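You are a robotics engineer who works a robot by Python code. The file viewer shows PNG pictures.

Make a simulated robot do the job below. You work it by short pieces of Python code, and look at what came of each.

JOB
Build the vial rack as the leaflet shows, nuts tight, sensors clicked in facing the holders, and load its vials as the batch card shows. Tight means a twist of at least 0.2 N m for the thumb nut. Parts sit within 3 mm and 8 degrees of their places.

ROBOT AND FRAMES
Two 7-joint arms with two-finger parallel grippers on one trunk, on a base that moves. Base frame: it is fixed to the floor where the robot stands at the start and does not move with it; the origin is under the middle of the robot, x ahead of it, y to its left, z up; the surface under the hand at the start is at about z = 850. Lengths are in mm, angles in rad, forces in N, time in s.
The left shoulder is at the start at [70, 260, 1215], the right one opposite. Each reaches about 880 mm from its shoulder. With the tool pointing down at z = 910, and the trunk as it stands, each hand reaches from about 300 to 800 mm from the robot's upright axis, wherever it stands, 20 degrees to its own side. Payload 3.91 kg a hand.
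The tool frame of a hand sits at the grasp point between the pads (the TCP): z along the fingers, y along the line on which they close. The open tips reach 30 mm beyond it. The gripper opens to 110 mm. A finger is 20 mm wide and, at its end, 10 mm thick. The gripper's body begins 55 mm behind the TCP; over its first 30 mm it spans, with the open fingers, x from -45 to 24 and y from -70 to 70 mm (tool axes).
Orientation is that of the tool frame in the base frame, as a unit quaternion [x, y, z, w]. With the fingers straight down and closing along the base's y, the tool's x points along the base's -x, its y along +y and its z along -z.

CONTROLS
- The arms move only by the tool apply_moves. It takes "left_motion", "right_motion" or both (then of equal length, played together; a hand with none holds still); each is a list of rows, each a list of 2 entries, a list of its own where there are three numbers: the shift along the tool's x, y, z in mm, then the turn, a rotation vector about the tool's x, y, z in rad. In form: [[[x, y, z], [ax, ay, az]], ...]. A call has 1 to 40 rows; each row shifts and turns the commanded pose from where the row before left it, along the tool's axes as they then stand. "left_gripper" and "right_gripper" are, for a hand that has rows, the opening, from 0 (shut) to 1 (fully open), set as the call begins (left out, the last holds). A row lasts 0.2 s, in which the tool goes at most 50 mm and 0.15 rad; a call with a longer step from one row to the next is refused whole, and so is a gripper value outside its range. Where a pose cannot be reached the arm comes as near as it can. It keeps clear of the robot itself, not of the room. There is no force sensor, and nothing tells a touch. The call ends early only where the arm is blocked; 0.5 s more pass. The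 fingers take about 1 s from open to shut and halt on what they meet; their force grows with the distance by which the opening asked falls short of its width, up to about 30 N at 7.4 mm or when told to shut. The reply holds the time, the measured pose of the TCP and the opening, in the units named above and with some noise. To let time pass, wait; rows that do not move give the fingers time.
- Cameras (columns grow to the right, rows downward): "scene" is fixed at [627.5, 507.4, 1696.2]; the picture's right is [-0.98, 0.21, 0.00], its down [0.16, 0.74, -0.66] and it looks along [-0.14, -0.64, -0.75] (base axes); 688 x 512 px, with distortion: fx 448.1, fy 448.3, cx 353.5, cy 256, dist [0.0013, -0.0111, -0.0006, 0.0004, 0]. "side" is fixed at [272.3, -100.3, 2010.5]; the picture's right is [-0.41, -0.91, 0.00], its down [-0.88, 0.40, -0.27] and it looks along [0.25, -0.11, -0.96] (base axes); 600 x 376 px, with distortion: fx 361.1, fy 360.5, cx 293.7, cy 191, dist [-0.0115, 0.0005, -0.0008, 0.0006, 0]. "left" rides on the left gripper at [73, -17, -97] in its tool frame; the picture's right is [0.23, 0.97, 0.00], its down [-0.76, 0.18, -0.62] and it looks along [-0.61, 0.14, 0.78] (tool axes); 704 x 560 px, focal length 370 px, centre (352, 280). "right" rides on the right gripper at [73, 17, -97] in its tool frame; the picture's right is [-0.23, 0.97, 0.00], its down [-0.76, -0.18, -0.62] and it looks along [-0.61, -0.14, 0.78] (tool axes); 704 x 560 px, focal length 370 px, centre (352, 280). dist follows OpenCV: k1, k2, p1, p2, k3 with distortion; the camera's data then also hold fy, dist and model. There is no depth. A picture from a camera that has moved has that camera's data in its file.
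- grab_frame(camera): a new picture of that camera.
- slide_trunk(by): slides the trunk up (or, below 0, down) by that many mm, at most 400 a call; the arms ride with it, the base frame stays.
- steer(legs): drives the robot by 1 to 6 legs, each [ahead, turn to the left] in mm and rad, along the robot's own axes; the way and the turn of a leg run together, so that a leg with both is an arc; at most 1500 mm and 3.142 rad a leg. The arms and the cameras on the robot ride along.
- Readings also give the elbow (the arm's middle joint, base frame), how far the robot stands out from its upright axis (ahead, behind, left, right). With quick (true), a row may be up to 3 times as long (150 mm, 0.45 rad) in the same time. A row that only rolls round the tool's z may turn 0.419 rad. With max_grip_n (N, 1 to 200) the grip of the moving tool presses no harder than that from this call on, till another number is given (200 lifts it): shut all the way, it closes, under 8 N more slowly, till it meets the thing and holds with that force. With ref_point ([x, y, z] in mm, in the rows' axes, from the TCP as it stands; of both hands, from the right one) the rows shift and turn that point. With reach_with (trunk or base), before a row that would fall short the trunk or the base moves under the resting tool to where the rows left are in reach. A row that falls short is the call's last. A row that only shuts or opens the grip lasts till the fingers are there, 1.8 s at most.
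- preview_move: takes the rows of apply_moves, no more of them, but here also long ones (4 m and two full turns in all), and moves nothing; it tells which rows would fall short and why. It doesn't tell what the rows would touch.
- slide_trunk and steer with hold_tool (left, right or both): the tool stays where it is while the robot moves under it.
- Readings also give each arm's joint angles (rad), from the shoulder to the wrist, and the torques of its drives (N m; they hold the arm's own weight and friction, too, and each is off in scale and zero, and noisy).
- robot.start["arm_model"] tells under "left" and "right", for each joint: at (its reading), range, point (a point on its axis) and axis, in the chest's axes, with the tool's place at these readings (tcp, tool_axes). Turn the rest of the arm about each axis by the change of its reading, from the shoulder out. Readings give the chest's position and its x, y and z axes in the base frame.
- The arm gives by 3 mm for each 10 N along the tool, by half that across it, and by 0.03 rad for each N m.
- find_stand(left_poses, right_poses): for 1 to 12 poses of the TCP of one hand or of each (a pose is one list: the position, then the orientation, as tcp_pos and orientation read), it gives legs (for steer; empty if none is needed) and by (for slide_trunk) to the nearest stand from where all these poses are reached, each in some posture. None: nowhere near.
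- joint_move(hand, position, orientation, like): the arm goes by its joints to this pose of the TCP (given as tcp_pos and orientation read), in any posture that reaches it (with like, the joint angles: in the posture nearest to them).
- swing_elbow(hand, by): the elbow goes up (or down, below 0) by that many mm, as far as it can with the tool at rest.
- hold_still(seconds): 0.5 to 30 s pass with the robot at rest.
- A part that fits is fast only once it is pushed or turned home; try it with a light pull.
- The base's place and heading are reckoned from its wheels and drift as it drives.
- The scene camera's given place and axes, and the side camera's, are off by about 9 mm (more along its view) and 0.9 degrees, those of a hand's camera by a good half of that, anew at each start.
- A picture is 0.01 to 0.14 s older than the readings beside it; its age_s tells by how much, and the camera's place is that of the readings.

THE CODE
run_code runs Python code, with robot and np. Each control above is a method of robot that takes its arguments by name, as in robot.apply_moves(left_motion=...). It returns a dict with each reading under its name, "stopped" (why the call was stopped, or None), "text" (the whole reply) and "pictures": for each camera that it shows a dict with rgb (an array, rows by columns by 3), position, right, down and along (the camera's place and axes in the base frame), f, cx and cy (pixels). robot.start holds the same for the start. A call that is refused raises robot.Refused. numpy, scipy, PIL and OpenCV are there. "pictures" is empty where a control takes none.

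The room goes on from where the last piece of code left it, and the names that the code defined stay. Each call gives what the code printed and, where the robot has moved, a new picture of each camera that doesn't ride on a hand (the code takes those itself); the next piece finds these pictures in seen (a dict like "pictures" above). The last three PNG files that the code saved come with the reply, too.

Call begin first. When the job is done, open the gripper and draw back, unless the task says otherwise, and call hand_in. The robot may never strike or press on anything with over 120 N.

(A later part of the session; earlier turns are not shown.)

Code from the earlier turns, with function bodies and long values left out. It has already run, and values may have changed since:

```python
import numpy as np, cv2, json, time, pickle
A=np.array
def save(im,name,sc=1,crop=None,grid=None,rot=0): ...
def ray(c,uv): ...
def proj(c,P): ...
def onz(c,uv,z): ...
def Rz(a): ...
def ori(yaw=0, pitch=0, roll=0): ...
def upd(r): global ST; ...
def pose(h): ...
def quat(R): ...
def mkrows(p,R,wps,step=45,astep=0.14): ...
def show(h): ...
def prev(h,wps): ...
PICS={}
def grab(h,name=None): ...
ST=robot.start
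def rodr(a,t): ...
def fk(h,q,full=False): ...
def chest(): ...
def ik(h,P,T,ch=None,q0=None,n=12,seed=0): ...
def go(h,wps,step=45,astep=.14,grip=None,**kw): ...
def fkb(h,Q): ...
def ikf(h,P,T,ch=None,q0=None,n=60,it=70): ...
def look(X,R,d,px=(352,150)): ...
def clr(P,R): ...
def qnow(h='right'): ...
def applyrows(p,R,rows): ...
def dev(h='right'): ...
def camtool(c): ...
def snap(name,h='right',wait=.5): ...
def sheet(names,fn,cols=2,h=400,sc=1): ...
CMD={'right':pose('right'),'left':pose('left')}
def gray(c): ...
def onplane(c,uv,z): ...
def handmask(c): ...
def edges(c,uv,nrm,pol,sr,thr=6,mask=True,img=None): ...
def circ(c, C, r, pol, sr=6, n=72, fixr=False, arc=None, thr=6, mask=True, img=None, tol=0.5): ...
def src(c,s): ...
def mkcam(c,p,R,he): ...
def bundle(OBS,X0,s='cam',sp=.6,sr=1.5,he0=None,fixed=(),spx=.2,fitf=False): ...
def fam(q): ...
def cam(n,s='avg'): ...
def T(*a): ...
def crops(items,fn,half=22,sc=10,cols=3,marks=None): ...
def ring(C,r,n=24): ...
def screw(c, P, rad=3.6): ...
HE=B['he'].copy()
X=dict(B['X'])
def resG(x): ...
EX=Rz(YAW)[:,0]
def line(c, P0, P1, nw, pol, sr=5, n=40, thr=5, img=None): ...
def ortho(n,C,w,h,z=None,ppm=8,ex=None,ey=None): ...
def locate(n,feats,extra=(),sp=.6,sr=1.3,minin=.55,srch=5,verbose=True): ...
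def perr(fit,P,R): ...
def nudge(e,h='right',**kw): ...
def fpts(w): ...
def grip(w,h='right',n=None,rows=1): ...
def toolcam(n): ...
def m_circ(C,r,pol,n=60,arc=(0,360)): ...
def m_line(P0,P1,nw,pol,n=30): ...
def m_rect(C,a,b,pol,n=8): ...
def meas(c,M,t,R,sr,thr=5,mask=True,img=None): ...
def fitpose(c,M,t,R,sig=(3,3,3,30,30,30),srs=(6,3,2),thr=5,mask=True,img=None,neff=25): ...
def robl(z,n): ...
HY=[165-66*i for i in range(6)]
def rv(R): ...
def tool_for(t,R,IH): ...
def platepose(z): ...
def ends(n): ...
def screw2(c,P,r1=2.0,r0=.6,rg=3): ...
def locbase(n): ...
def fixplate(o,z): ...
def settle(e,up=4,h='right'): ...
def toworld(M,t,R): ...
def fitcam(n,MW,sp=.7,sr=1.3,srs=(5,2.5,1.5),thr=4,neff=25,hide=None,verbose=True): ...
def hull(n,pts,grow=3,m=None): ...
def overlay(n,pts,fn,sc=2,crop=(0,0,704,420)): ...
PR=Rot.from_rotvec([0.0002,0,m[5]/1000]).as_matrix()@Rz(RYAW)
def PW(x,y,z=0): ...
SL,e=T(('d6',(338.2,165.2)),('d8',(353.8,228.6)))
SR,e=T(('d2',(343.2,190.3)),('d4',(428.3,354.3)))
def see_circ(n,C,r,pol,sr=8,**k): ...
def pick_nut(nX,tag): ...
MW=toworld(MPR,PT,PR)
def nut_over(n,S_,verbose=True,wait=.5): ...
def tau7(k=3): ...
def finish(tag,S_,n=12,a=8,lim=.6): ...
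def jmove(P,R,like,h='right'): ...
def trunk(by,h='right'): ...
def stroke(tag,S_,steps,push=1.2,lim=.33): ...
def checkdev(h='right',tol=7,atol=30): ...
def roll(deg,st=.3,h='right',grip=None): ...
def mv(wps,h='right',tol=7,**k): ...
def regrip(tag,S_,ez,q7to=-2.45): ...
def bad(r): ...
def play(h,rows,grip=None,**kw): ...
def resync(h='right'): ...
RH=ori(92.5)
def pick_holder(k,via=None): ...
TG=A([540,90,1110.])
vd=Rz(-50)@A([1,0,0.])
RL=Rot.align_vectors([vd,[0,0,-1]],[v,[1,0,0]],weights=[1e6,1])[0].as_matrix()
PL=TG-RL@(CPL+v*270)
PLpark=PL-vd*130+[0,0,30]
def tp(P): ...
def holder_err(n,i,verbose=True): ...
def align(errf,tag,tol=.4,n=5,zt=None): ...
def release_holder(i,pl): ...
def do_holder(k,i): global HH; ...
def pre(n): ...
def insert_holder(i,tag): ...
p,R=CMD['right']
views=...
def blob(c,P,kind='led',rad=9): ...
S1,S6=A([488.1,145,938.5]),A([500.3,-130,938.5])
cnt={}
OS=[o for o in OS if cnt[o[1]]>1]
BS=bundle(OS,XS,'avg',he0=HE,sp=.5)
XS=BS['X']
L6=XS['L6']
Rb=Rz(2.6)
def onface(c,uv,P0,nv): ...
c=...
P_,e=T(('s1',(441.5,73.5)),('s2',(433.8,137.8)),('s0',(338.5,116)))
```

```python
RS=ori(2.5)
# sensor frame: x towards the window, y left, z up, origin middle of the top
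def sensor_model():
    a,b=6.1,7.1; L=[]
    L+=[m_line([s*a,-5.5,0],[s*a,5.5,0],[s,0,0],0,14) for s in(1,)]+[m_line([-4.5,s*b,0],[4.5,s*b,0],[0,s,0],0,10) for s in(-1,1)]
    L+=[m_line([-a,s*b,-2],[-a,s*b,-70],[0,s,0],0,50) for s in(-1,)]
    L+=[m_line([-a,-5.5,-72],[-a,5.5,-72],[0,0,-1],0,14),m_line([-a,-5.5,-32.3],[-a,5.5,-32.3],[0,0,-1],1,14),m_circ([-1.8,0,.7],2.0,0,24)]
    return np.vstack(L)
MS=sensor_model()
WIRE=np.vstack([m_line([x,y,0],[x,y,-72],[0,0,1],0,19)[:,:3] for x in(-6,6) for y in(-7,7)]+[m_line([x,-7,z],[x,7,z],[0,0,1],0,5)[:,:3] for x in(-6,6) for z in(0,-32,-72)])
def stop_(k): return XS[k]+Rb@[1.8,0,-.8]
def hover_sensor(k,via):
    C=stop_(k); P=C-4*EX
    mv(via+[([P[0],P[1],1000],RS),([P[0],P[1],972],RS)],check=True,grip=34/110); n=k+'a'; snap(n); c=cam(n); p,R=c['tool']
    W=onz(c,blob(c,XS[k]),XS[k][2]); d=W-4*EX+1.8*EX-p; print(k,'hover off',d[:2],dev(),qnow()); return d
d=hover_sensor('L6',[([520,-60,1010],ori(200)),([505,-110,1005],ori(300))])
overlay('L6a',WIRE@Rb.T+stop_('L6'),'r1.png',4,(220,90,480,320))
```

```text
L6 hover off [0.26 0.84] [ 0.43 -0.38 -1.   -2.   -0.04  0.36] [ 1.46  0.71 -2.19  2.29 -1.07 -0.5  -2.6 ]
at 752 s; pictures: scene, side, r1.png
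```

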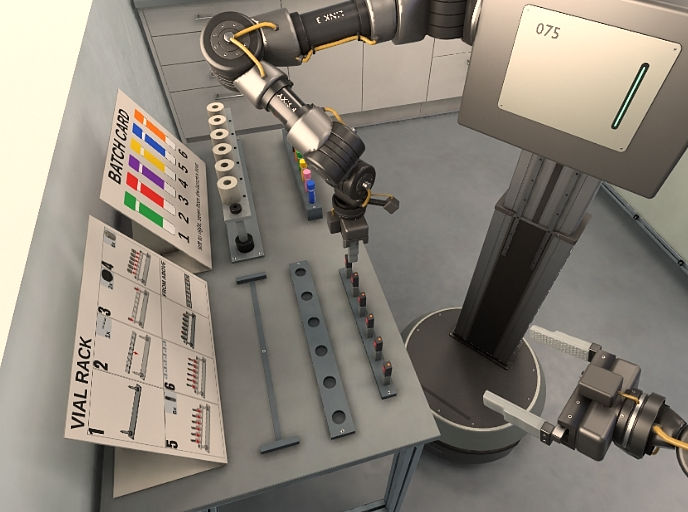

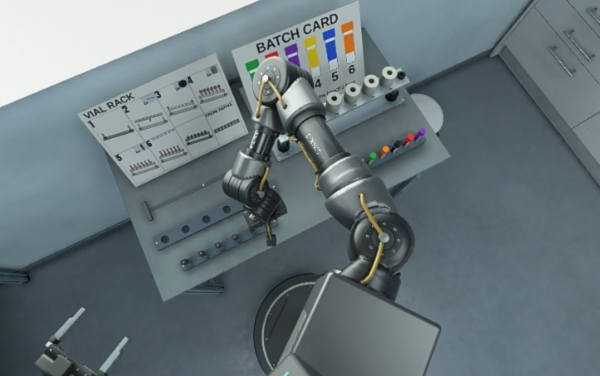

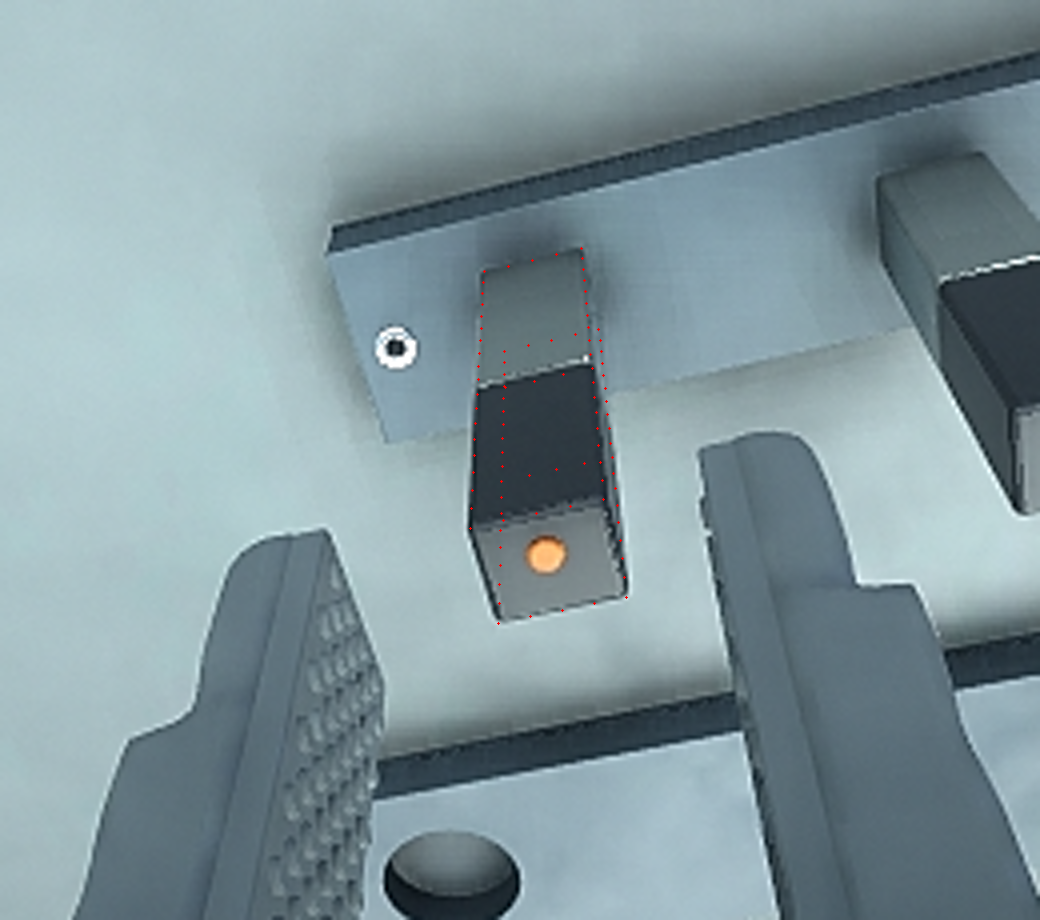

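```python
def led_tool(n,z):
    tc=toolcam(n); uv=blob(dict(tc,m=np.ones((560,704),np.uint8)),A([-2.2,0,z]),rad=25); return onplane(tc,uv,z)[0]
def take_sensor(k,d):
    nudge([d[0],d[1],-36],step=12)
    for j in range(3):
        n=k+'b'; snap(n); p,R=cam(n)['tool']; z=p[2]-XS[k][2]; t=led_tool(n,z); print('led in tool',t,dev())
        if abs(t[1])<.5 and abs(t[0]+2.2)<.8: break
        nudge(np.r_[(R@A([t[0]+2.2,t[1],0]))[:2]*.85,0])
    w=grip(0); n=k+'c'; snap(n); z=(z+cam(n)['tool'][0][2]-XS[k][2])/2; t=led_tool(n,z); print('w',w,t,dev(),PICS[n]['tau'])
    for j,dz in enumerate((4,4,6,16)):
        nudge([0,0,dz],step=2 if dz<10 else 8); n=k+'d%d'%j; snap(n); print('lift',led_tool(n,z),dev()[:3],PICS[n]['tau'][:4],PICS[n]['w'])
    return z
zl=take_sensor('L6',d)
crops([(n,(352,225)) for n in('L6b','L6c','L6d3')],'r1.png',half=90,sc=3)
```

```text
led in tool [-2.23  0.16  1.82] [-0.73  0.08  0.2   0.04 -2.   -1.64]
Traceback (most recent call last):
  File "code85", line 14, in <module>
    zl=take_sensor('L6',d)
  File "code85", line 10, in take_sensor
    w=grip(0); n=k+'c'; snap(n); z=(z+cam(n)['tool'][0][2]-XS[k][2])/2; t=led_tool(n,z); print('w',w,t,dev(),PICS[n]['tau'])
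                                                                          ~~~~~~~~^^^^^
  File "code85", line 3, in led_tool
    tc=toolcam(n); uv=blob(dict(tc,m=np.ones((560,704),np.uint8)),A([-2.2,0,z]),rad=25); return onplane(tc,uv,z)[0]
                                                                                                ~~~~~~~^^^^^^^^^
ValueError: cannot reshape array of size 1 into shape (2)
at 755 s; pictures: scene, side
```

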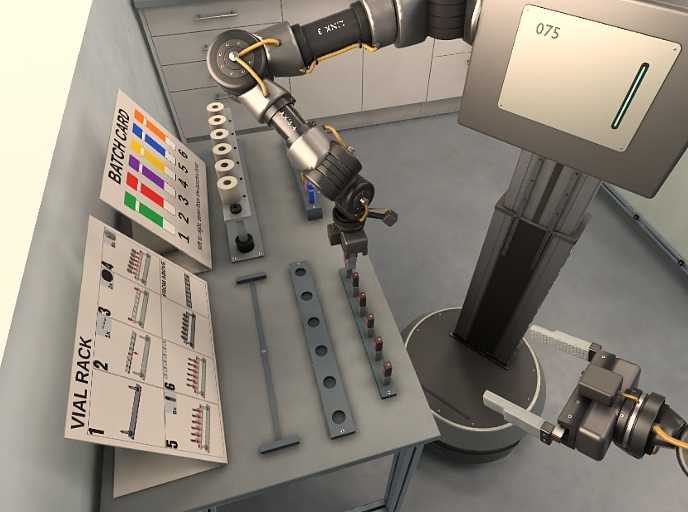

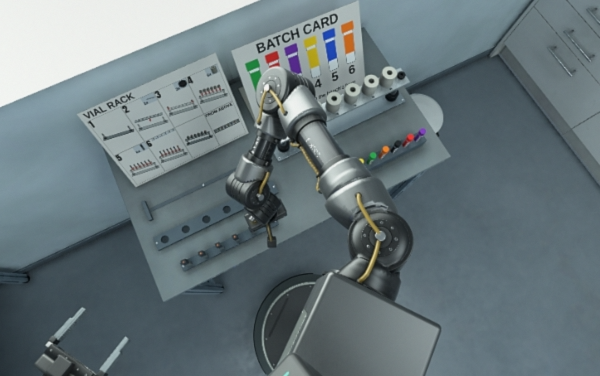

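```python
print(ST['right_gripper_width'],dev())
crops([(n,(352,235)) for n in('L6b','L6c')],'r1.png',half=90,sc=4,cols=2)
```

```text
14.2 [-0.63  0.18  0.2   0.04 -2.   -1.64]
at 755 s; pictures: r1.png
```

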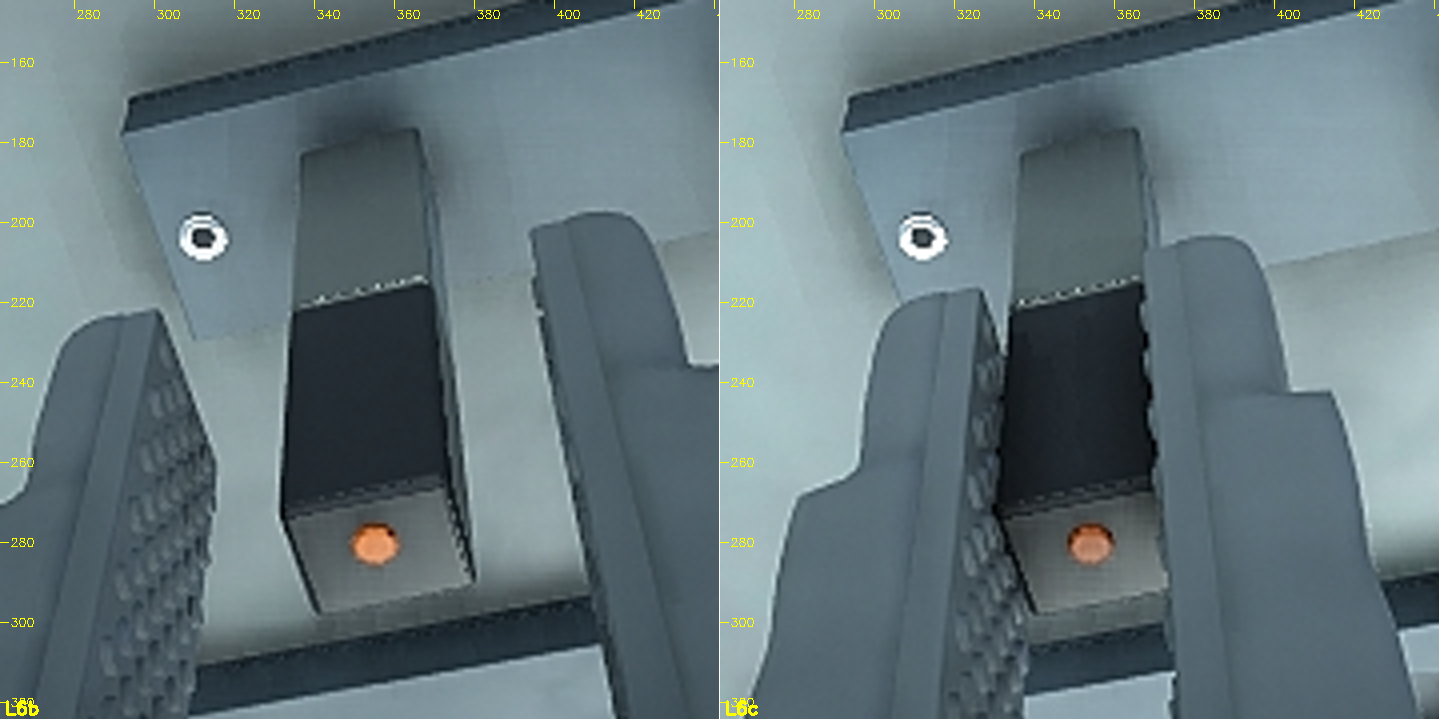

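```python
def led_px(c,uv,rad=14):
    x0,y0=int(uv[0])-rad,int(uv[1])-rad; im=c['rgb'][y0:y0+2*rad,x0:x0+2*rad].astype(float); w=im[...,0]-im[...,2]
    th=np.percentile(w,97)*.5; n,lab,st,ce=cv2.connectedComponentsWithStats((w>max(th,25)).astype(np.uint8)); j=st[1:,4].argmax()+1
    mm=cv2.dilate((lab==j).astype(np.uint8),np.ones((3,3),np.uint8))>0; ww=np.clip(w[mm]/th-.5,0,1); yy,xx=np.nonzero(mm)
    return A([(xx*ww).sum(),(yy*ww).sum()])/ww.sum()+[x0,y0]
def led_tool(n,z):
    tc=toolcam(n); return onplane(tc,led_px(tc,proj(tc,A([-2.2,0,z]))),z)[0]
def lift_sensor(k,z):
    for j,dz in enumerate((4,4,6,16)):
        nudge([0,0,dz],step=2 if dz<10 else 8); n=k+'d%d'%j; snap(n); print('lift',led_tool(n,z),dev()[:3],PICS[n]['tau'][:4],PICS[n]['w'])
zl=cam('L6c')['tool'][0][2]-XS['L6'][2]; print(led_tool('L6b',zl),led_tool('L6c',zl))
lift_sensor('L6',zl)
p,R=CMD['right']
mv([([p[0],p[1],1010],RS),([540,-40,1080],RS),([TG[0]+10,TG[1]-10,TG[2]+70],ori(300))],check=True); show('right')
PL2=PL+vd*50
mv([(PL2,RL)],'left',check=True); c=snap('L1','left')
mv([([TG[0]+10,TG[1]-10,TG[2]+70],ori(220))],check=True); c2=snap('L2','left')
save(np.hstack([c['rgb'][90:330,250:470],c2['rgb'][90:330,250:470]]),'r1.png',4,rot=2)
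crops([(n,(352,215)) for n in('L6d1','L6d2','L6d3')],'r2.png',half=70,sc=4)
```

```text
[-2.2   0.16  1.77] [-2.06 -0.2   1.77]
lift [-2.05 -0.17  1.77] [ 0.47 -0.62 -0.9 ] [16.9   0.61  4.41  3.47] 14.2
lift [-2.07 -0.18  1.77] [-0.73 -1.42  1.1 ] [17.19  1.23  4.49  3.32] 14.2
lift [-2.04 -0.13  1.77] [ 0.37 -1.02  0.  ] [17.15  0.27  4.59  3.35] 14.2
lift [-2.08 -0.14  1.77] [ 0.07 -1.62  1.3 ] [16.96  0.75  4.59  3.17] 14.2
right t 763.2 [ 549.6   78.4 1181.4] yaw/pitch/roll [-60.     0.26   0.02] w 14.2 q [ 1.93  0.36 -1.94  1.86 -1.25  0.25 -1.5 ]
at 769 s; pictures: scene, side, r1.png, r2.png
```

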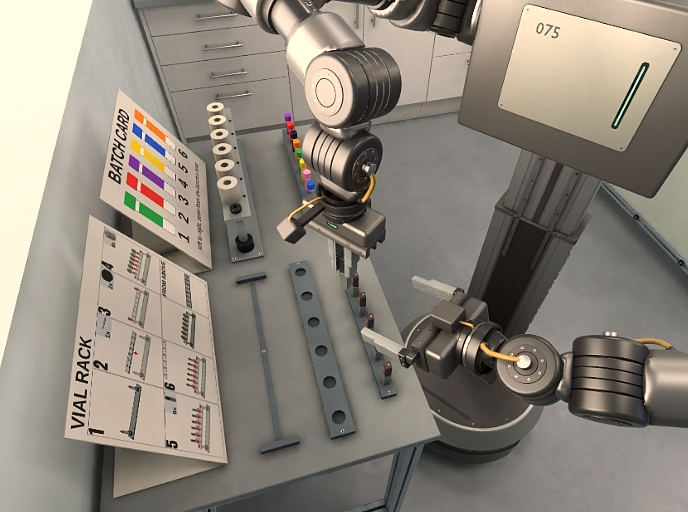

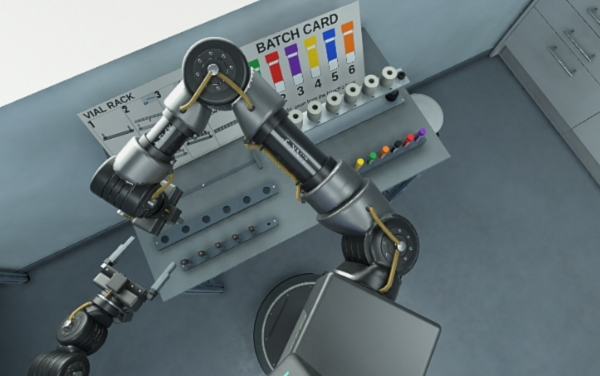

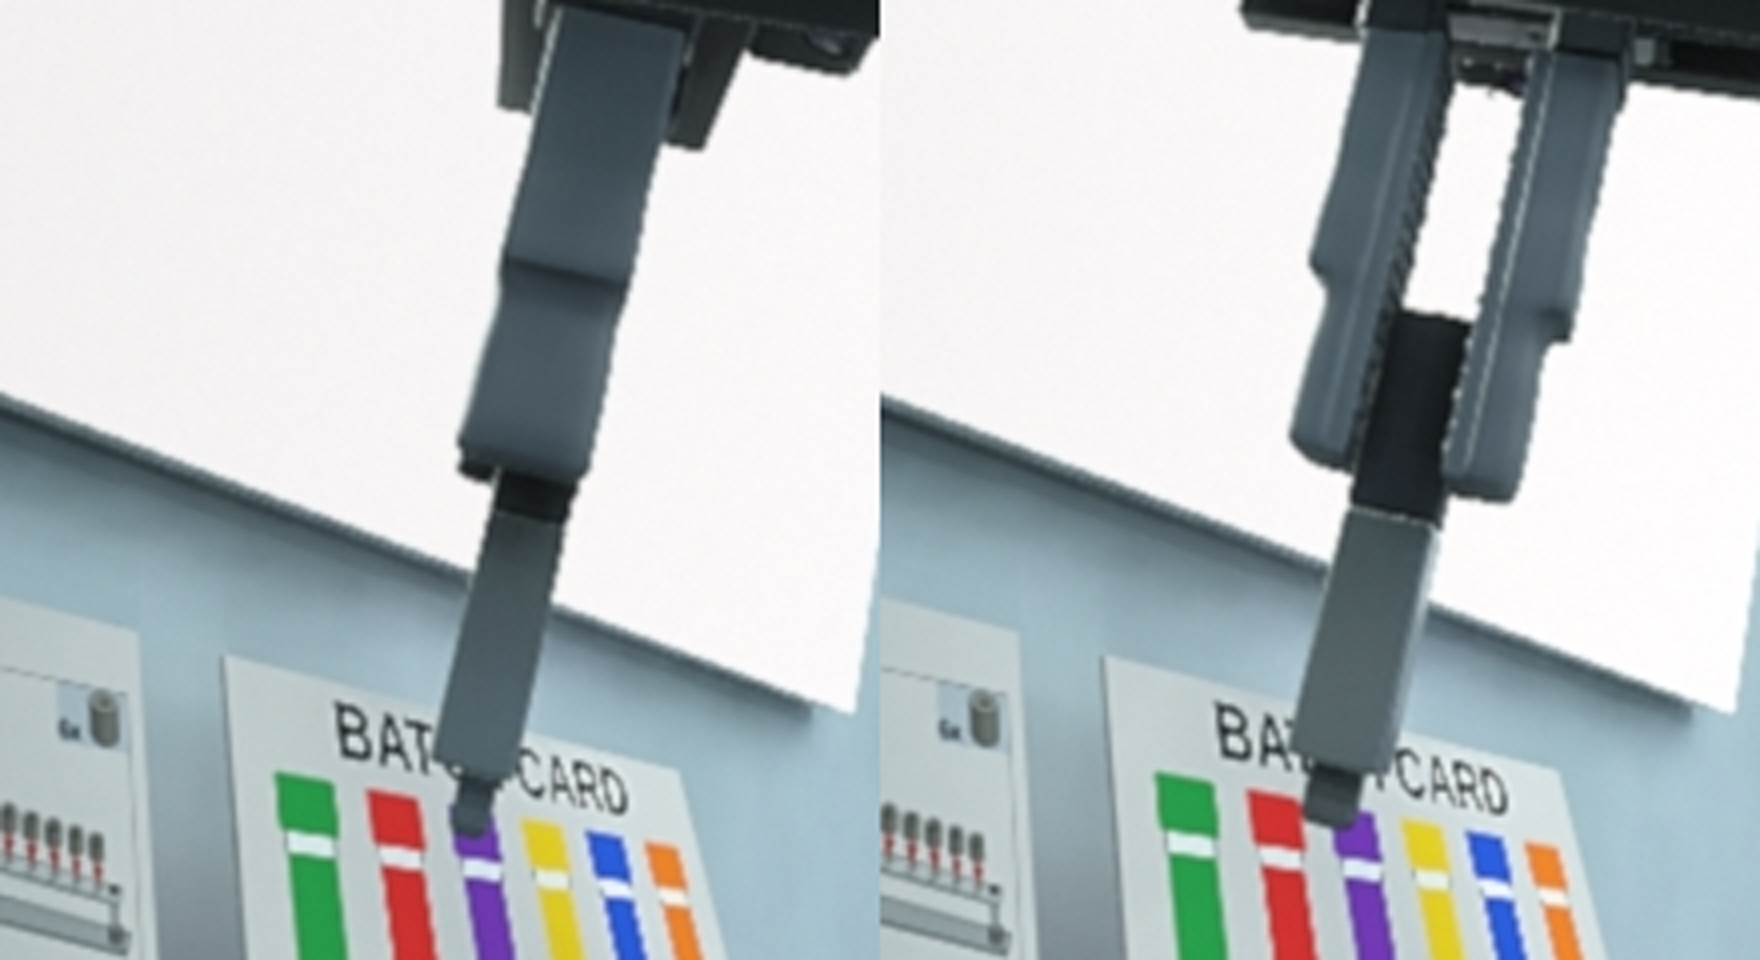

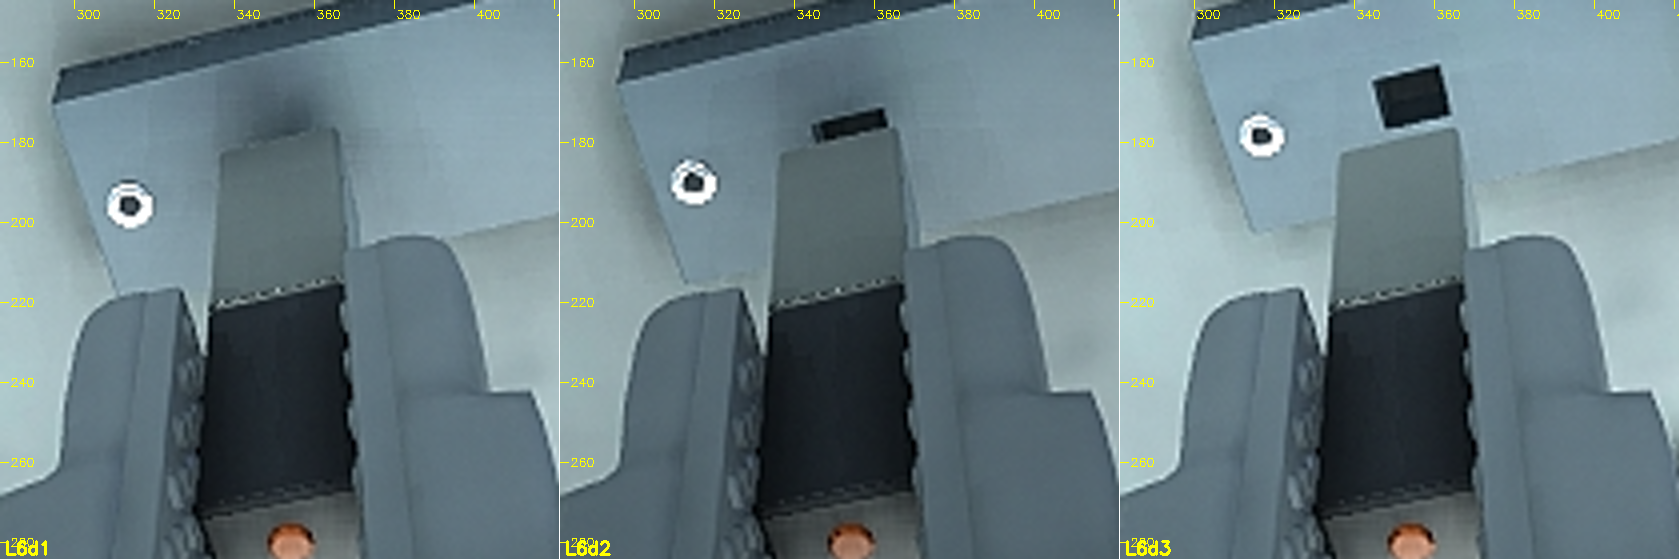

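```python
mv([(PLpark,RL)],'left')
RSH=RS.T@Rb   # sensor axes in tool frame
def sensor_model():
    a,b=6.0,7.0; L=[m_line([a,-5,0],[a,3,0],[1,0,0],0,12)]
    L+=[m_line([-a,-b,-34],[-a,-b,-70],[0,-1,0],0,30),m_line([-a,-5.5,-72],[-a,5.5,-72],[0,0,-1],0,24),m_line([-a,-5.5,-32.6],[-a,4.5,-32.6],[0,0,-1],1,14),m_circ([-1.8,0,.6],1.95,0,24)]
    return np.vstack(L)
MS=sensor_model()
def sensor_inhand(n,zl,verbose=True):
    tc=toolcam(n); t=led_tool(n,zl); t0=A([t[0]-1.8,t[1],zl+.8])
    t,R,inf=fitpose(tc,MS,t0,RSH,sig=(.6,.4,.25,8,15,4),srs=(3,2),thr=3,mask=False,neff=8)
    tip=t+R@[0,0,-81]
    if verbose: print(n,'top',t,'tip',tip,inf)
    return t,R,tip
for n in('L6b','L6c','L6d2','L6d3'): t,R,tip=sensor_inhand(n,zl)
# cross-check with the stand's slot
c3=cam('L6d3'); c0=cam('L6c'); zs=861.7
sc3=onz(c3,screw2(c3,A([501.76,-150.29,863]),2.2,.7,6)[0],863); sc0=onz(c0,screw2(c0,A([501.76,-150.29,863]),2.2,.7,6)[0],863)
ts,Rs,inf=fitpose(c3,m_rect([0,0,0],6.5,8.5,1,10),A([*stop_('L6')[:2],zs]),Rb,sig=(2,2,.01,.1,.1,20),mask=False); print(ts,inf,sc3,sc0)
p,R_=c0['tool']; print('slot in tool at pick',R_.T@(ts-sc3+sc0-p))
p,R_=c3['tool']; crops([('L6d3',(352,225))],'r1.png',half=80,sc=6,cols=1,marks=np.vstack([(MS[:,:3]@R.T+t)@R_.T+p,m_rect([0,0,0],6.5,8.5,1,10)[:,:3]@Rs.T+ts]))
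```

```text
L6b top [-4.2  -0.16  2.55] tip [-4.49 -0.43 83.55] {'n': 70, 'inl': 59, 'rms': 0.31, 'x': array([-0.2 , -0.32, -0.03,  3.43, -3.6 , -0.11])}
L6c top [-3.38 -0.18  2.59] tip [-3.06 -0.14 83.59] {'n': 84, 'inl': 65, 'rms': 0.28, 'x': array([ 0.47,  0.01,  0.02, -0.53,  4.02, -0.09])}
L6d2 top [-3.63 -0.18  2.56] tip [-3.15 -0.25 83.56] {'n': 92, 'inl': 71, 'rms': 0.24, 'x': array([ 0.22, -0.04, -0.01,  0.95,  5.9 , -0.09])}
L6d3 top [-3.83 -0.22  2.56] tip [-3.25 -0.31 83.55] {'n': 82, 'inl': 71, 'rms': 0.19, 'x': array([ 0.06, -0.08, -0.02,  1.14,  7.11, -0.22])}
[ 500.84 -128.13  861.7 ] {'n': 23, 'inl': 20, 'rms': 0.13, 'x': array([ 1.18,  0.21,  0.  ,  0.  , -0.  ,  0.56])} [ 502.28 -150.72  863.  ] [ 501.92 -149.5   863.  ]
slot in tool at pick [-4.64  0.75 74.72]
at 770 s; pictures: scene, side, r1.png
```

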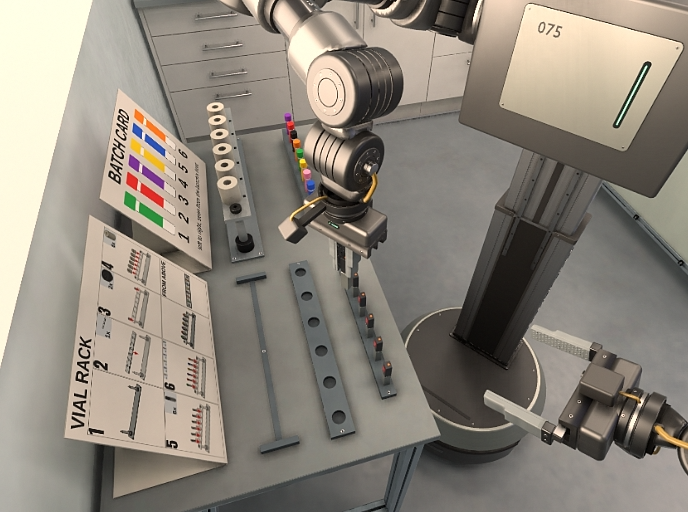

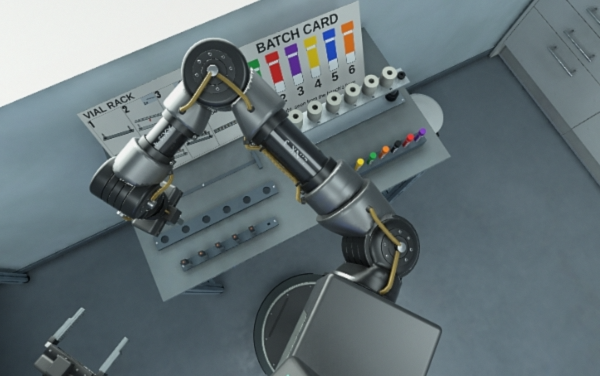

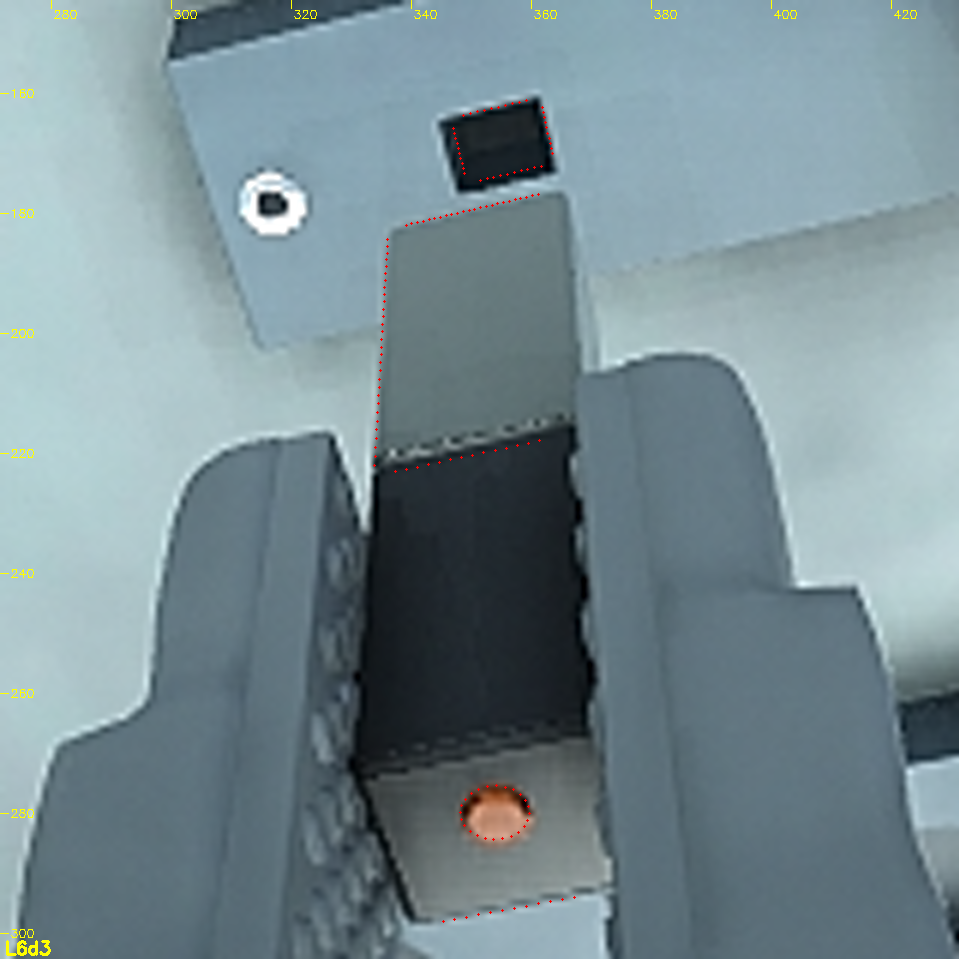

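```python
mv([([TG[0]+5,TG[1]-5,TG[2]+125],ori(220))],check=True)
PL3=PL+vd*70+[0,0,8]
mv([(PL3,RL)],'left',check=True); c=snap('L3','left'); pr3=pose('right')
mv([([TG[0]+5,TG[1]-5,TG[2]+125],ori(310))],check=True); c2=snap('L4','left'); pr4=pose('right')
mv([(PLpark,RL)],'left')
def side(c,pr,ex,ppm=16):
    p,R=pr; C=p+R@A([-4,0,62]); u,v=np.meshgrid((np.arange(40*ppm)+.5)/ppm-20,(np.arange(60*ppm)+.5)/ppm-30)
    uv=proj(c,C+u[...,None]*(R@ex)+v[...,None]*R[:,2]).astype(np.float32); return cv2.remap(c['rgb'],uv[...,0],uv[...,1],cv2.INTER_CUBIC)
i1=side(c,pr3,A([1.,0,0])); i2=side(c2,pr4,A([0,1.,0])); save(np.hstack([i1,i2]),'r1.png')
for im in(i1,i2):
    G=im.astype(float).mean(2)
    for z in(40,50,60,68,72,76,78,80,82,83,84):
        r=G[int((z-32)*16)]; lo=r[240:400].min(); hi=r.max(); k=np.nonzero(r<(lo+hi)/2+10)[0]
        if hi-lo>40: print(z,round(k[0]/16-20,2),round((k[-1]+1)/16-20,2),'w',round((k[-1]+1-k[0])/16,2),'mid',round((k[0]+k[-1]+1)/32-20,2))
```

```text
40 -3.75 14.69 w 18.44 mid 5.47
50 -3.5 8.5 w 12.0 mid 2.5
60 -3.88 8.31 w 12.19 mid 2.22
68 -3.94 8.25 w 12.19 mid 2.16
72 -3.81 8.25 w 12.06 mid 2.22
76 -3.94 8.06 w 12.0 mid 2.06
78 -3.62 8.38 w 12.0 mid 2.38
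80 -2.81 7.5 w 10.31 mid 2.34
82 -1.81 3.56 w 5.38 mid 0.88
83 -2.0 3.44 w 5.44 mid 0.72
84 -1.81 3.56 w 5.38 mid 0.88
40 -5.88 8.31 w 14.19 mid 1.22
50 -6.19 8.25 w 14.44 mid 1.03
60 -6.19 8.06 w 14.25 mid 0.94
68 -6.38 7.94 w 14.31 mid 0.78
72 -6.25 7.94 w 14.19 mid 0.84
76 -5.94 7.81 w 13.75 mid 0.94
78 -2.81 4.56 w 7.38 mid 0.88
80 -2.69 4.62 w 7.31 mid 0.97
82 -2.88 4.69 w 7.56 mid 0.91
83 -2.81 4.56 w 7.38 mid 0.88
84 -2.62 4.38 w 7.0 mid 0.88
at 778 s; pictures: scene, side, r1.png
```

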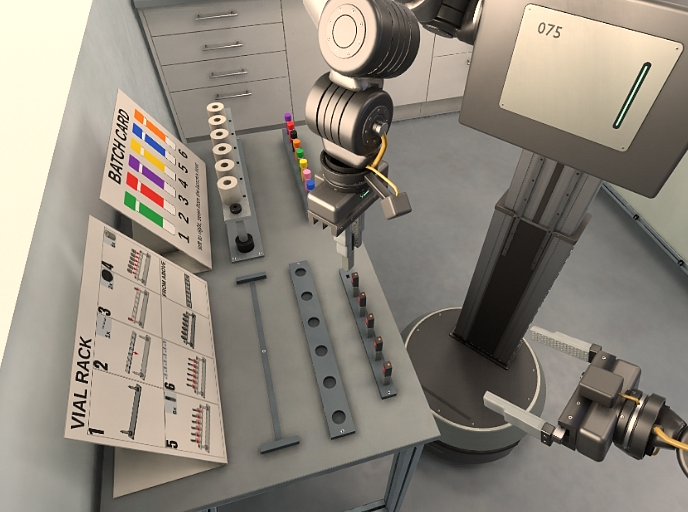

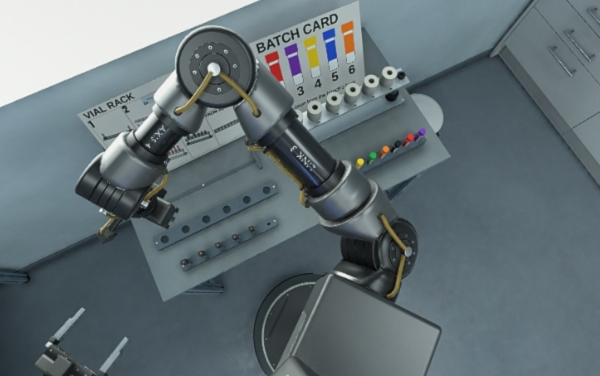

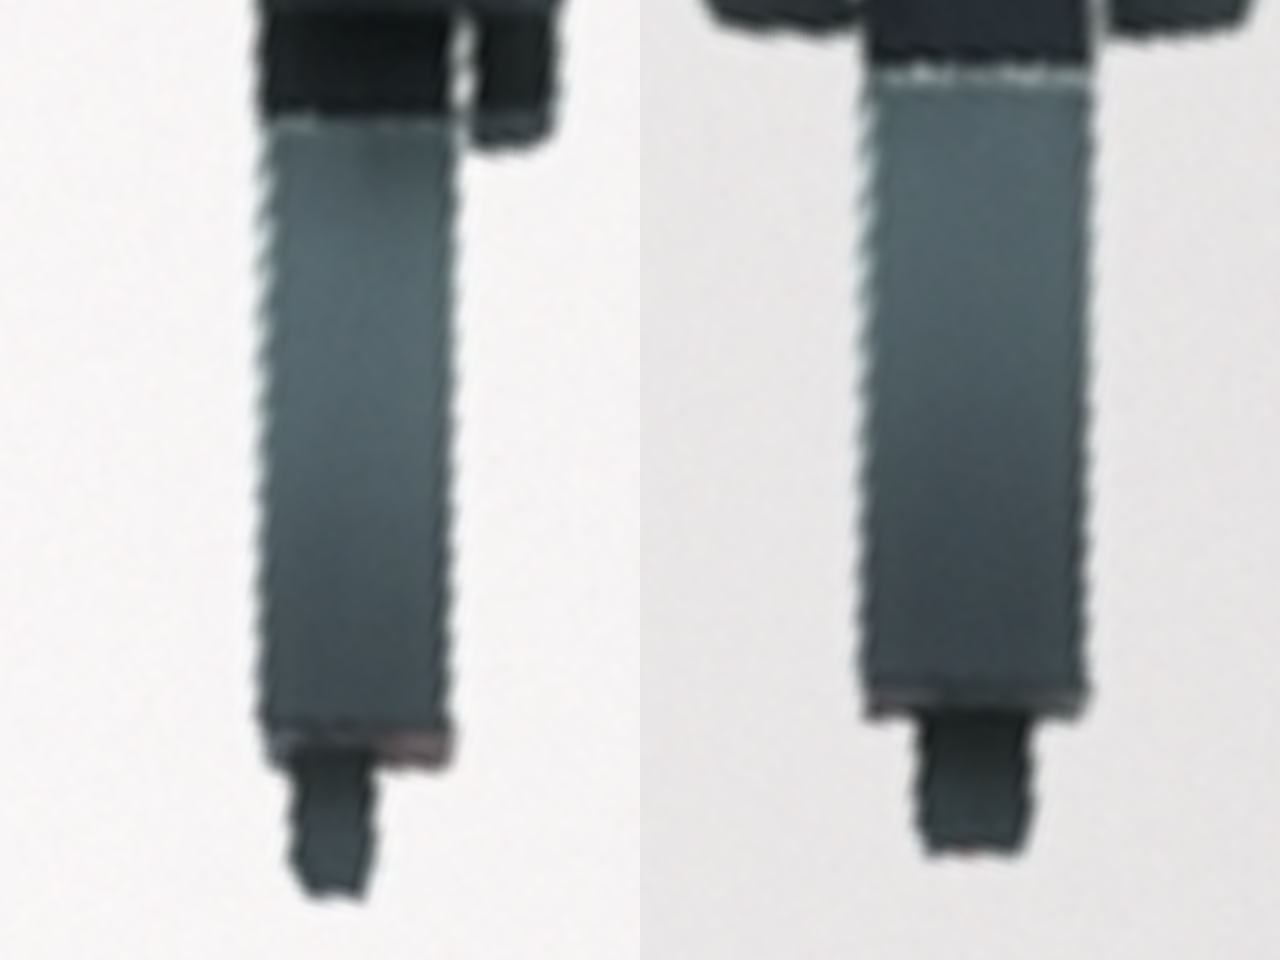

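```python
PEG=A([1.45,0,-81]); SPLACED=[]
def rack_hide(n,m=None):
    for j in range(6): m=hull(n,np.vstack([ring(PW(7,HY[j],0),24),ring(PW(7,HY[j],51),24)]),m=m)
    for j in SPLACED: m=hull(n,A([PW(-24.4+x,HY[j]+y,z) for x in(-7,7) for y in(-8,8) for z in(0,73)]),m=m)
    for S_ in(SL,SR): m=hull(n,np.vstack([ring(S_+[0,0,8],14),ring(S_-[0,0,8],14)]),m=m)
    return m
def sensor_err(n,i,verbose=True,refit=True):
    global SH
    snap(n); c=cam(n); p,R=c['tool']
    if refit: t,Q,_=sensor_inhand(n,zl,False); SH=(t,Q)
    t,Q=SH; tip=t+Q@PEG
    hide=rack_hide(n,hull(n,(WIRE@Q.T+t)@R.T+p))
    p,R=fitcam(n,MW,hide=hide,verbose=False); e=p+R@tip-PW(-23,HY[i],0)
    if verbose: print(n,'e',e,'tip',tip[:2],'led',led_tool(n,zl)[:2],'tilt',rv(R@Q@PR.T).round(0),'true-cmd',p-CMD['right'][0],'tau',PICS[n]['tau'][:4])
    return e
Pt=PW(-23,HY[0],0)-4.7*EX
mv([([560,0,1160],ori(200)),([610,-160,1110],ori(90)),([640,-300,1085],RS),([Pt[0]-25,Pt[1],1080],RS)],check=True); show('right')
mv([([Pt[0]-6,Pt[1],1068],RS)],step=8); e=sensor_err('t1a',0)
overlay('t1a',MW[:,:3],'r1.png')
```

```text
right t 787.4 [ 675.5 -334.1 1079.7] yaw/pitch/roll [2.41 0.   0.23] w 14.2 q [ 1.97  1.5  -2.19  1.98 -1.35 -0.06  2.68]
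t1a e [-6.84 -2.    5.48] tip [-4.69 -0.42] led [-2.04 -0.13] tilt [ 2.  5. -4.] true-cmd [-0.83 -1.86 -0.66] tau [11.23 -6.72  6.98  0.66]
at 789 s; pictures: scene, side, r1.png
```

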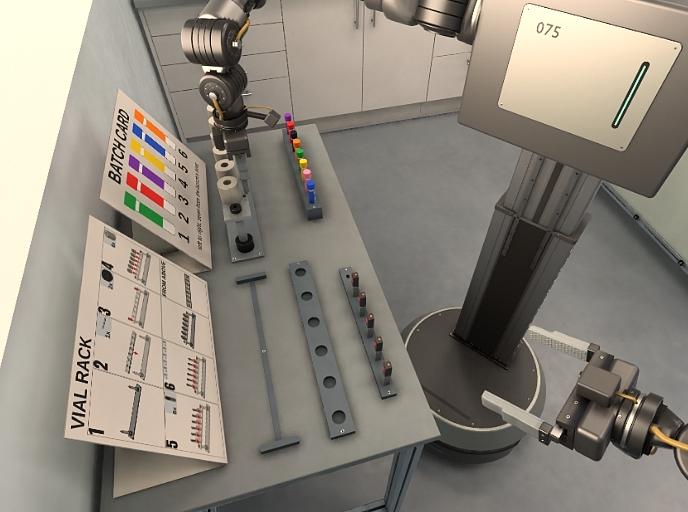

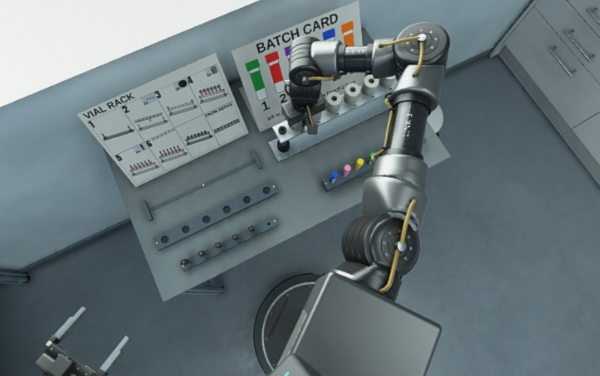

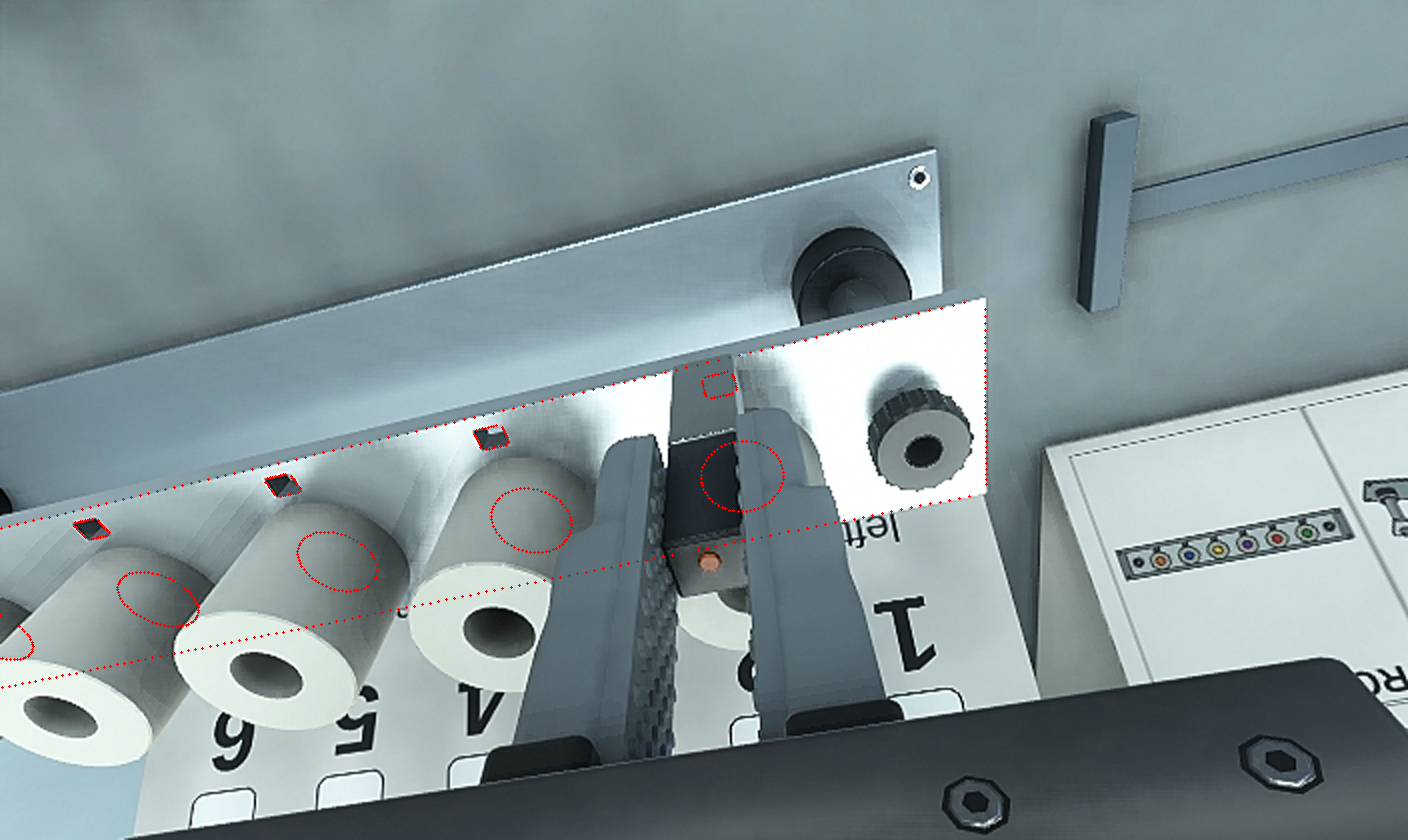

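```python
def lower_sensor(i,tag,e):
    f=lambda n:sensor_err(n,i)
    nudge([-e[0]*.85,-e[1],3.5-e[2]],step=3)
    e=align(f,tag+'b',tol=.5,zt=2,n=5); p0=np.mean([pre(k) for k in PICS if k.startswith(tag+'b')])
    for j in range(12):
        c_=-e[:2]*.6*(np.hypot(*e[:2])>.7)*(e[2]>-3)
        nudge([c_[0],c_[1],-1.5],step=.75); n='%sc%d'%(tag,j); e=f(n)
        if pre(n)-p0>1.5: break
    return e,pre(n)-p0,p0
e,pl,p0=lower_sensor(0,'t1',e); print(e,pl)
n=[k for k in PICS if k.startswith('t1c')][-1]; crops([(n,(352,215))],'r1.png',half=80,sc=5,cols=1)
```

```text
t1b0 e [-0.45  0.49  3.45] tip [-4.69 -0.46] led [-2.05 -0.12] tilt [ 2.  6. -4.] true-cmd [-0.22 -1.38 -0.7 ] tau [11.87 -6.53  7.    0.68]
t1b1 e [-0.36 -0.54  1.49] tip [-4.64 -0.45] led [-2.01 -0.14] tilt [ 1.  5. -4.] true-cmd [-0.52 -1.92 -1.23] tau [11.35 -7.11  6.91  0.54]
t1b2 e [0.15 0.48 2.25] tip [-4.69 -0.48] led [-2.08 -0.13] tilt [-0.  5. -5.] true-cmd [-0.41 -1.33 -0.96] tau [11.46 -6.6   6.94  0.74]
t1b3 e [ 0.11 -0.44  2.02] tip [-4.69 -0.46] led [-2.02 -0.13] tilt [ 1.  6. -5.] true-cmd [-0.26 -1.86 -0.95] tau [11.2  -7.25  6.91  0.66]
t1c0 e [ 0.38 -0.52 -0.06] tip [-4.61 -0.44] led [-2.05 -0.13] tilt [ 1.  7. -4.] true-cmd [ 0.15 -1.94 -1.53] tau [11.69 -6.39  6.95  0.69]
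t1c1 e [ 0.48 -0.36 -1.15] tip [-4.57 -0.43] led [-2.04 -0.18] tilt [ 1.  7. -4.] true-cmd [ 0.27 -1.78 -1.12] tau [11.5  -6.42  6.97  0.55]
t1c2 e [-0.07 -0.29 -2.77] tip [-4.52 -0.45] led [-2.04 -0.11] tilt [ 1.  8. -4.] true-cmd [-0.19 -1.72 -1.25] tau [11.16 -7.03  6.96  0.62]
t1c3 e [ 0.41 -0.21 -4.6 ] tip [-4.64 -0.46] led [-2.05 -0.16] tilt [ 1.  7. -4.] true-cmd [ 0.2  -1.61 -1.58] tau [11.62 -6.1   6.94  0.5 ]
t1c4 e [-0.8   0.01 -5.94] tip [-3.46 -0.11] led [-2.05 -0.14] tilt [ 4. 23. -4.] true-cmd [ 0.24 -1.7  -1.46] tau [11.49 -6.73  7.06  0.53]
t1c5 e [ 0.   -0.25 -7.3 ] tip [-4.23 -0.33] led [-2.04 -0.18] tilt [ 3. 14. -4.] true-cmd [ 0.35 -1.74 -1.29] tau [11.62 -6.33  7.08  0.45]
t1c6 e [ 0.41 -0.32 -9.12] tip [-4.66 -0.47] led [-2.05 -0.11] tilt [ 1.  8. -4.] true-cmd [ 0.22 -1.7  -1.59] tau [11.91 -6.52  6.92  0.48]
t1c7 e [ 0.05 -0.42 -9.44] tip [-4.69 -0.5 ] led [-2.01 -0.17] tilt [ 1.  5. -4.] true-cmd [-0.35 -1.67 -0.42] tau [10.91 -6.47  6.68  0.19]
t1c8 e [ 0.06 -0.44 -9.45] tip [-4.69 -0.52] led [-2.02 -0.17] tilt [-0.  5. -4.] true-cmd [-0.4  -1.65  1.06] tau [10.32 -5.72  5.79  0.86]
[ 0.06 -0.44 -9.45] 2.021274784043271
at 804 s; pictures: scene, side, r1.png
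```

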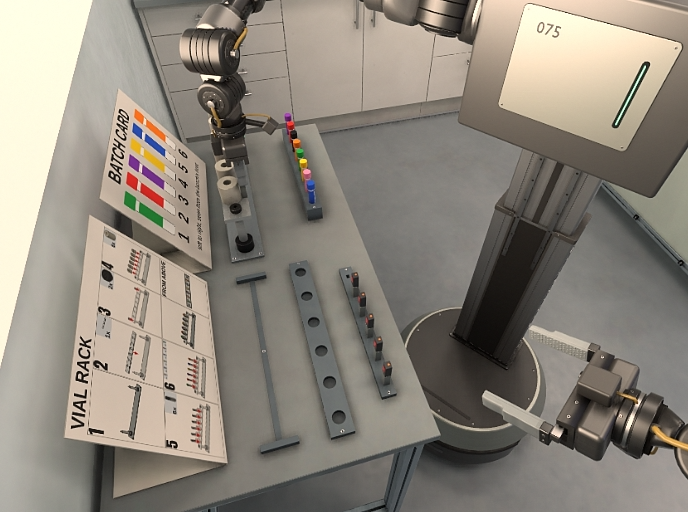

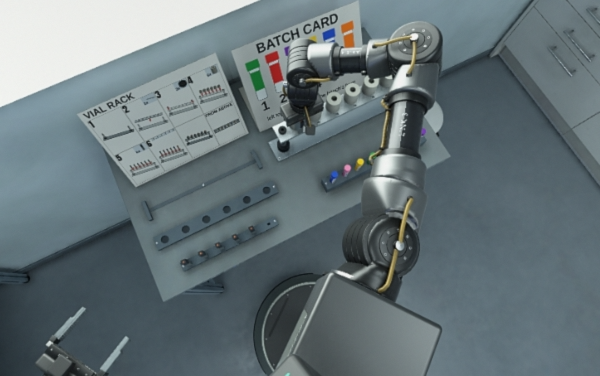

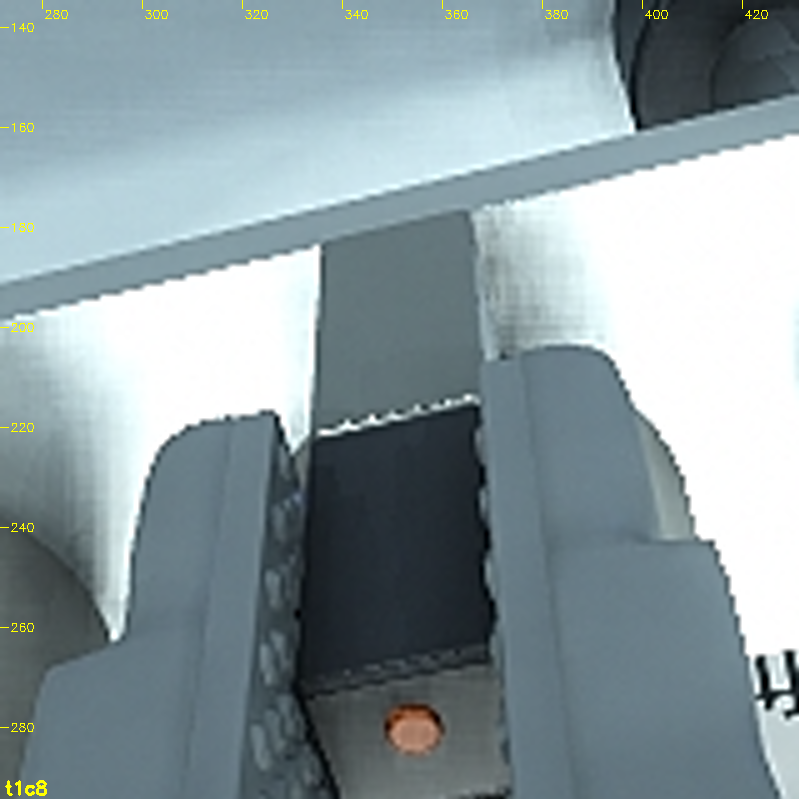

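```python
t,Q,_=sensor_inhand('t1b3',zl); SH=(t,Q)
for j in range(3):
    nudge([0,0,-1.4],step=.7); e=sensor_err('t1d%d'%j,0,refit=False)
pl=pre('t1d2')+1.3
nudge([0,0,pl],step=1.5); e=sensor_err('t1e',0,refit=False)
for j in range(2):
    nudge([0,0,1.1],step=.6); e=sensor_err('t1f%d'%j,0,refit=False)
```

```text
t1b3 top [-3.67 -0.3   2.57] tip [-3.24 -0.46 83.57] {'n': 83, 'inl': 58, 'rms': 0.26, 'x': array([ 0.15, -0.17, -0.  ,  1.96,  5.24,  0.08])}
t1d0 e [ 0.13 -0.39 -9.54] tip [-4.69 -0.46] led [-2.01 -0.18] tilt [-2.  4. -4.] true-cmd [-0.42 -1.54  2.37] tau [ 9.11 -5.55  4.8   0.93]
t1d1 e [ 0.11 -0.37 -9.51] tip [-4.69 -0.46] led [-2.02 -0.14] tilt [-2.  4. -4.] true-cmd [-0.45 -1.53  3.81] tau [ 8.32 -5.51  4.43  1.1 ]
t1d2 e [ 0.14 -0.36 -9.52] tip [-4.69 -0.46] led [-2.02 -0.16] tilt [-2.  3. -4.] true-cmd [-0.49 -1.52  5.19] tau [ 7.69 -5.88  3.72  1.29]
t1e e [ 0.07 -0.33 -9.48] tip [-4.69 -0.46] led [-2.03 -0.12] tilt [-1.  6. -4.] true-cmd [-0.31 -1.6  -1.24] tau [10.49 -6.21  6.27  0.73]
t1f0 e [ 0.08 -0.31 -9.49] tip [-4.69 -0.46] led [-2.03 -0.11] tilt [-0.  5. -4.] true-cmd [-0.35 -1.63 -2.35] tau [12.27 -6.6   7.61  0.18]
t1f1 e [ 0.08 -0.32 -9.47] tip [-4.69 -0.46] led [-2.01 -0.11] tilt [-0.  5. -4.] true-cmd [-0.34 -1.63 -3.44] tau [13.24 -6.52  8.4   0.16]
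at 811 s; pictures: scene, side
```

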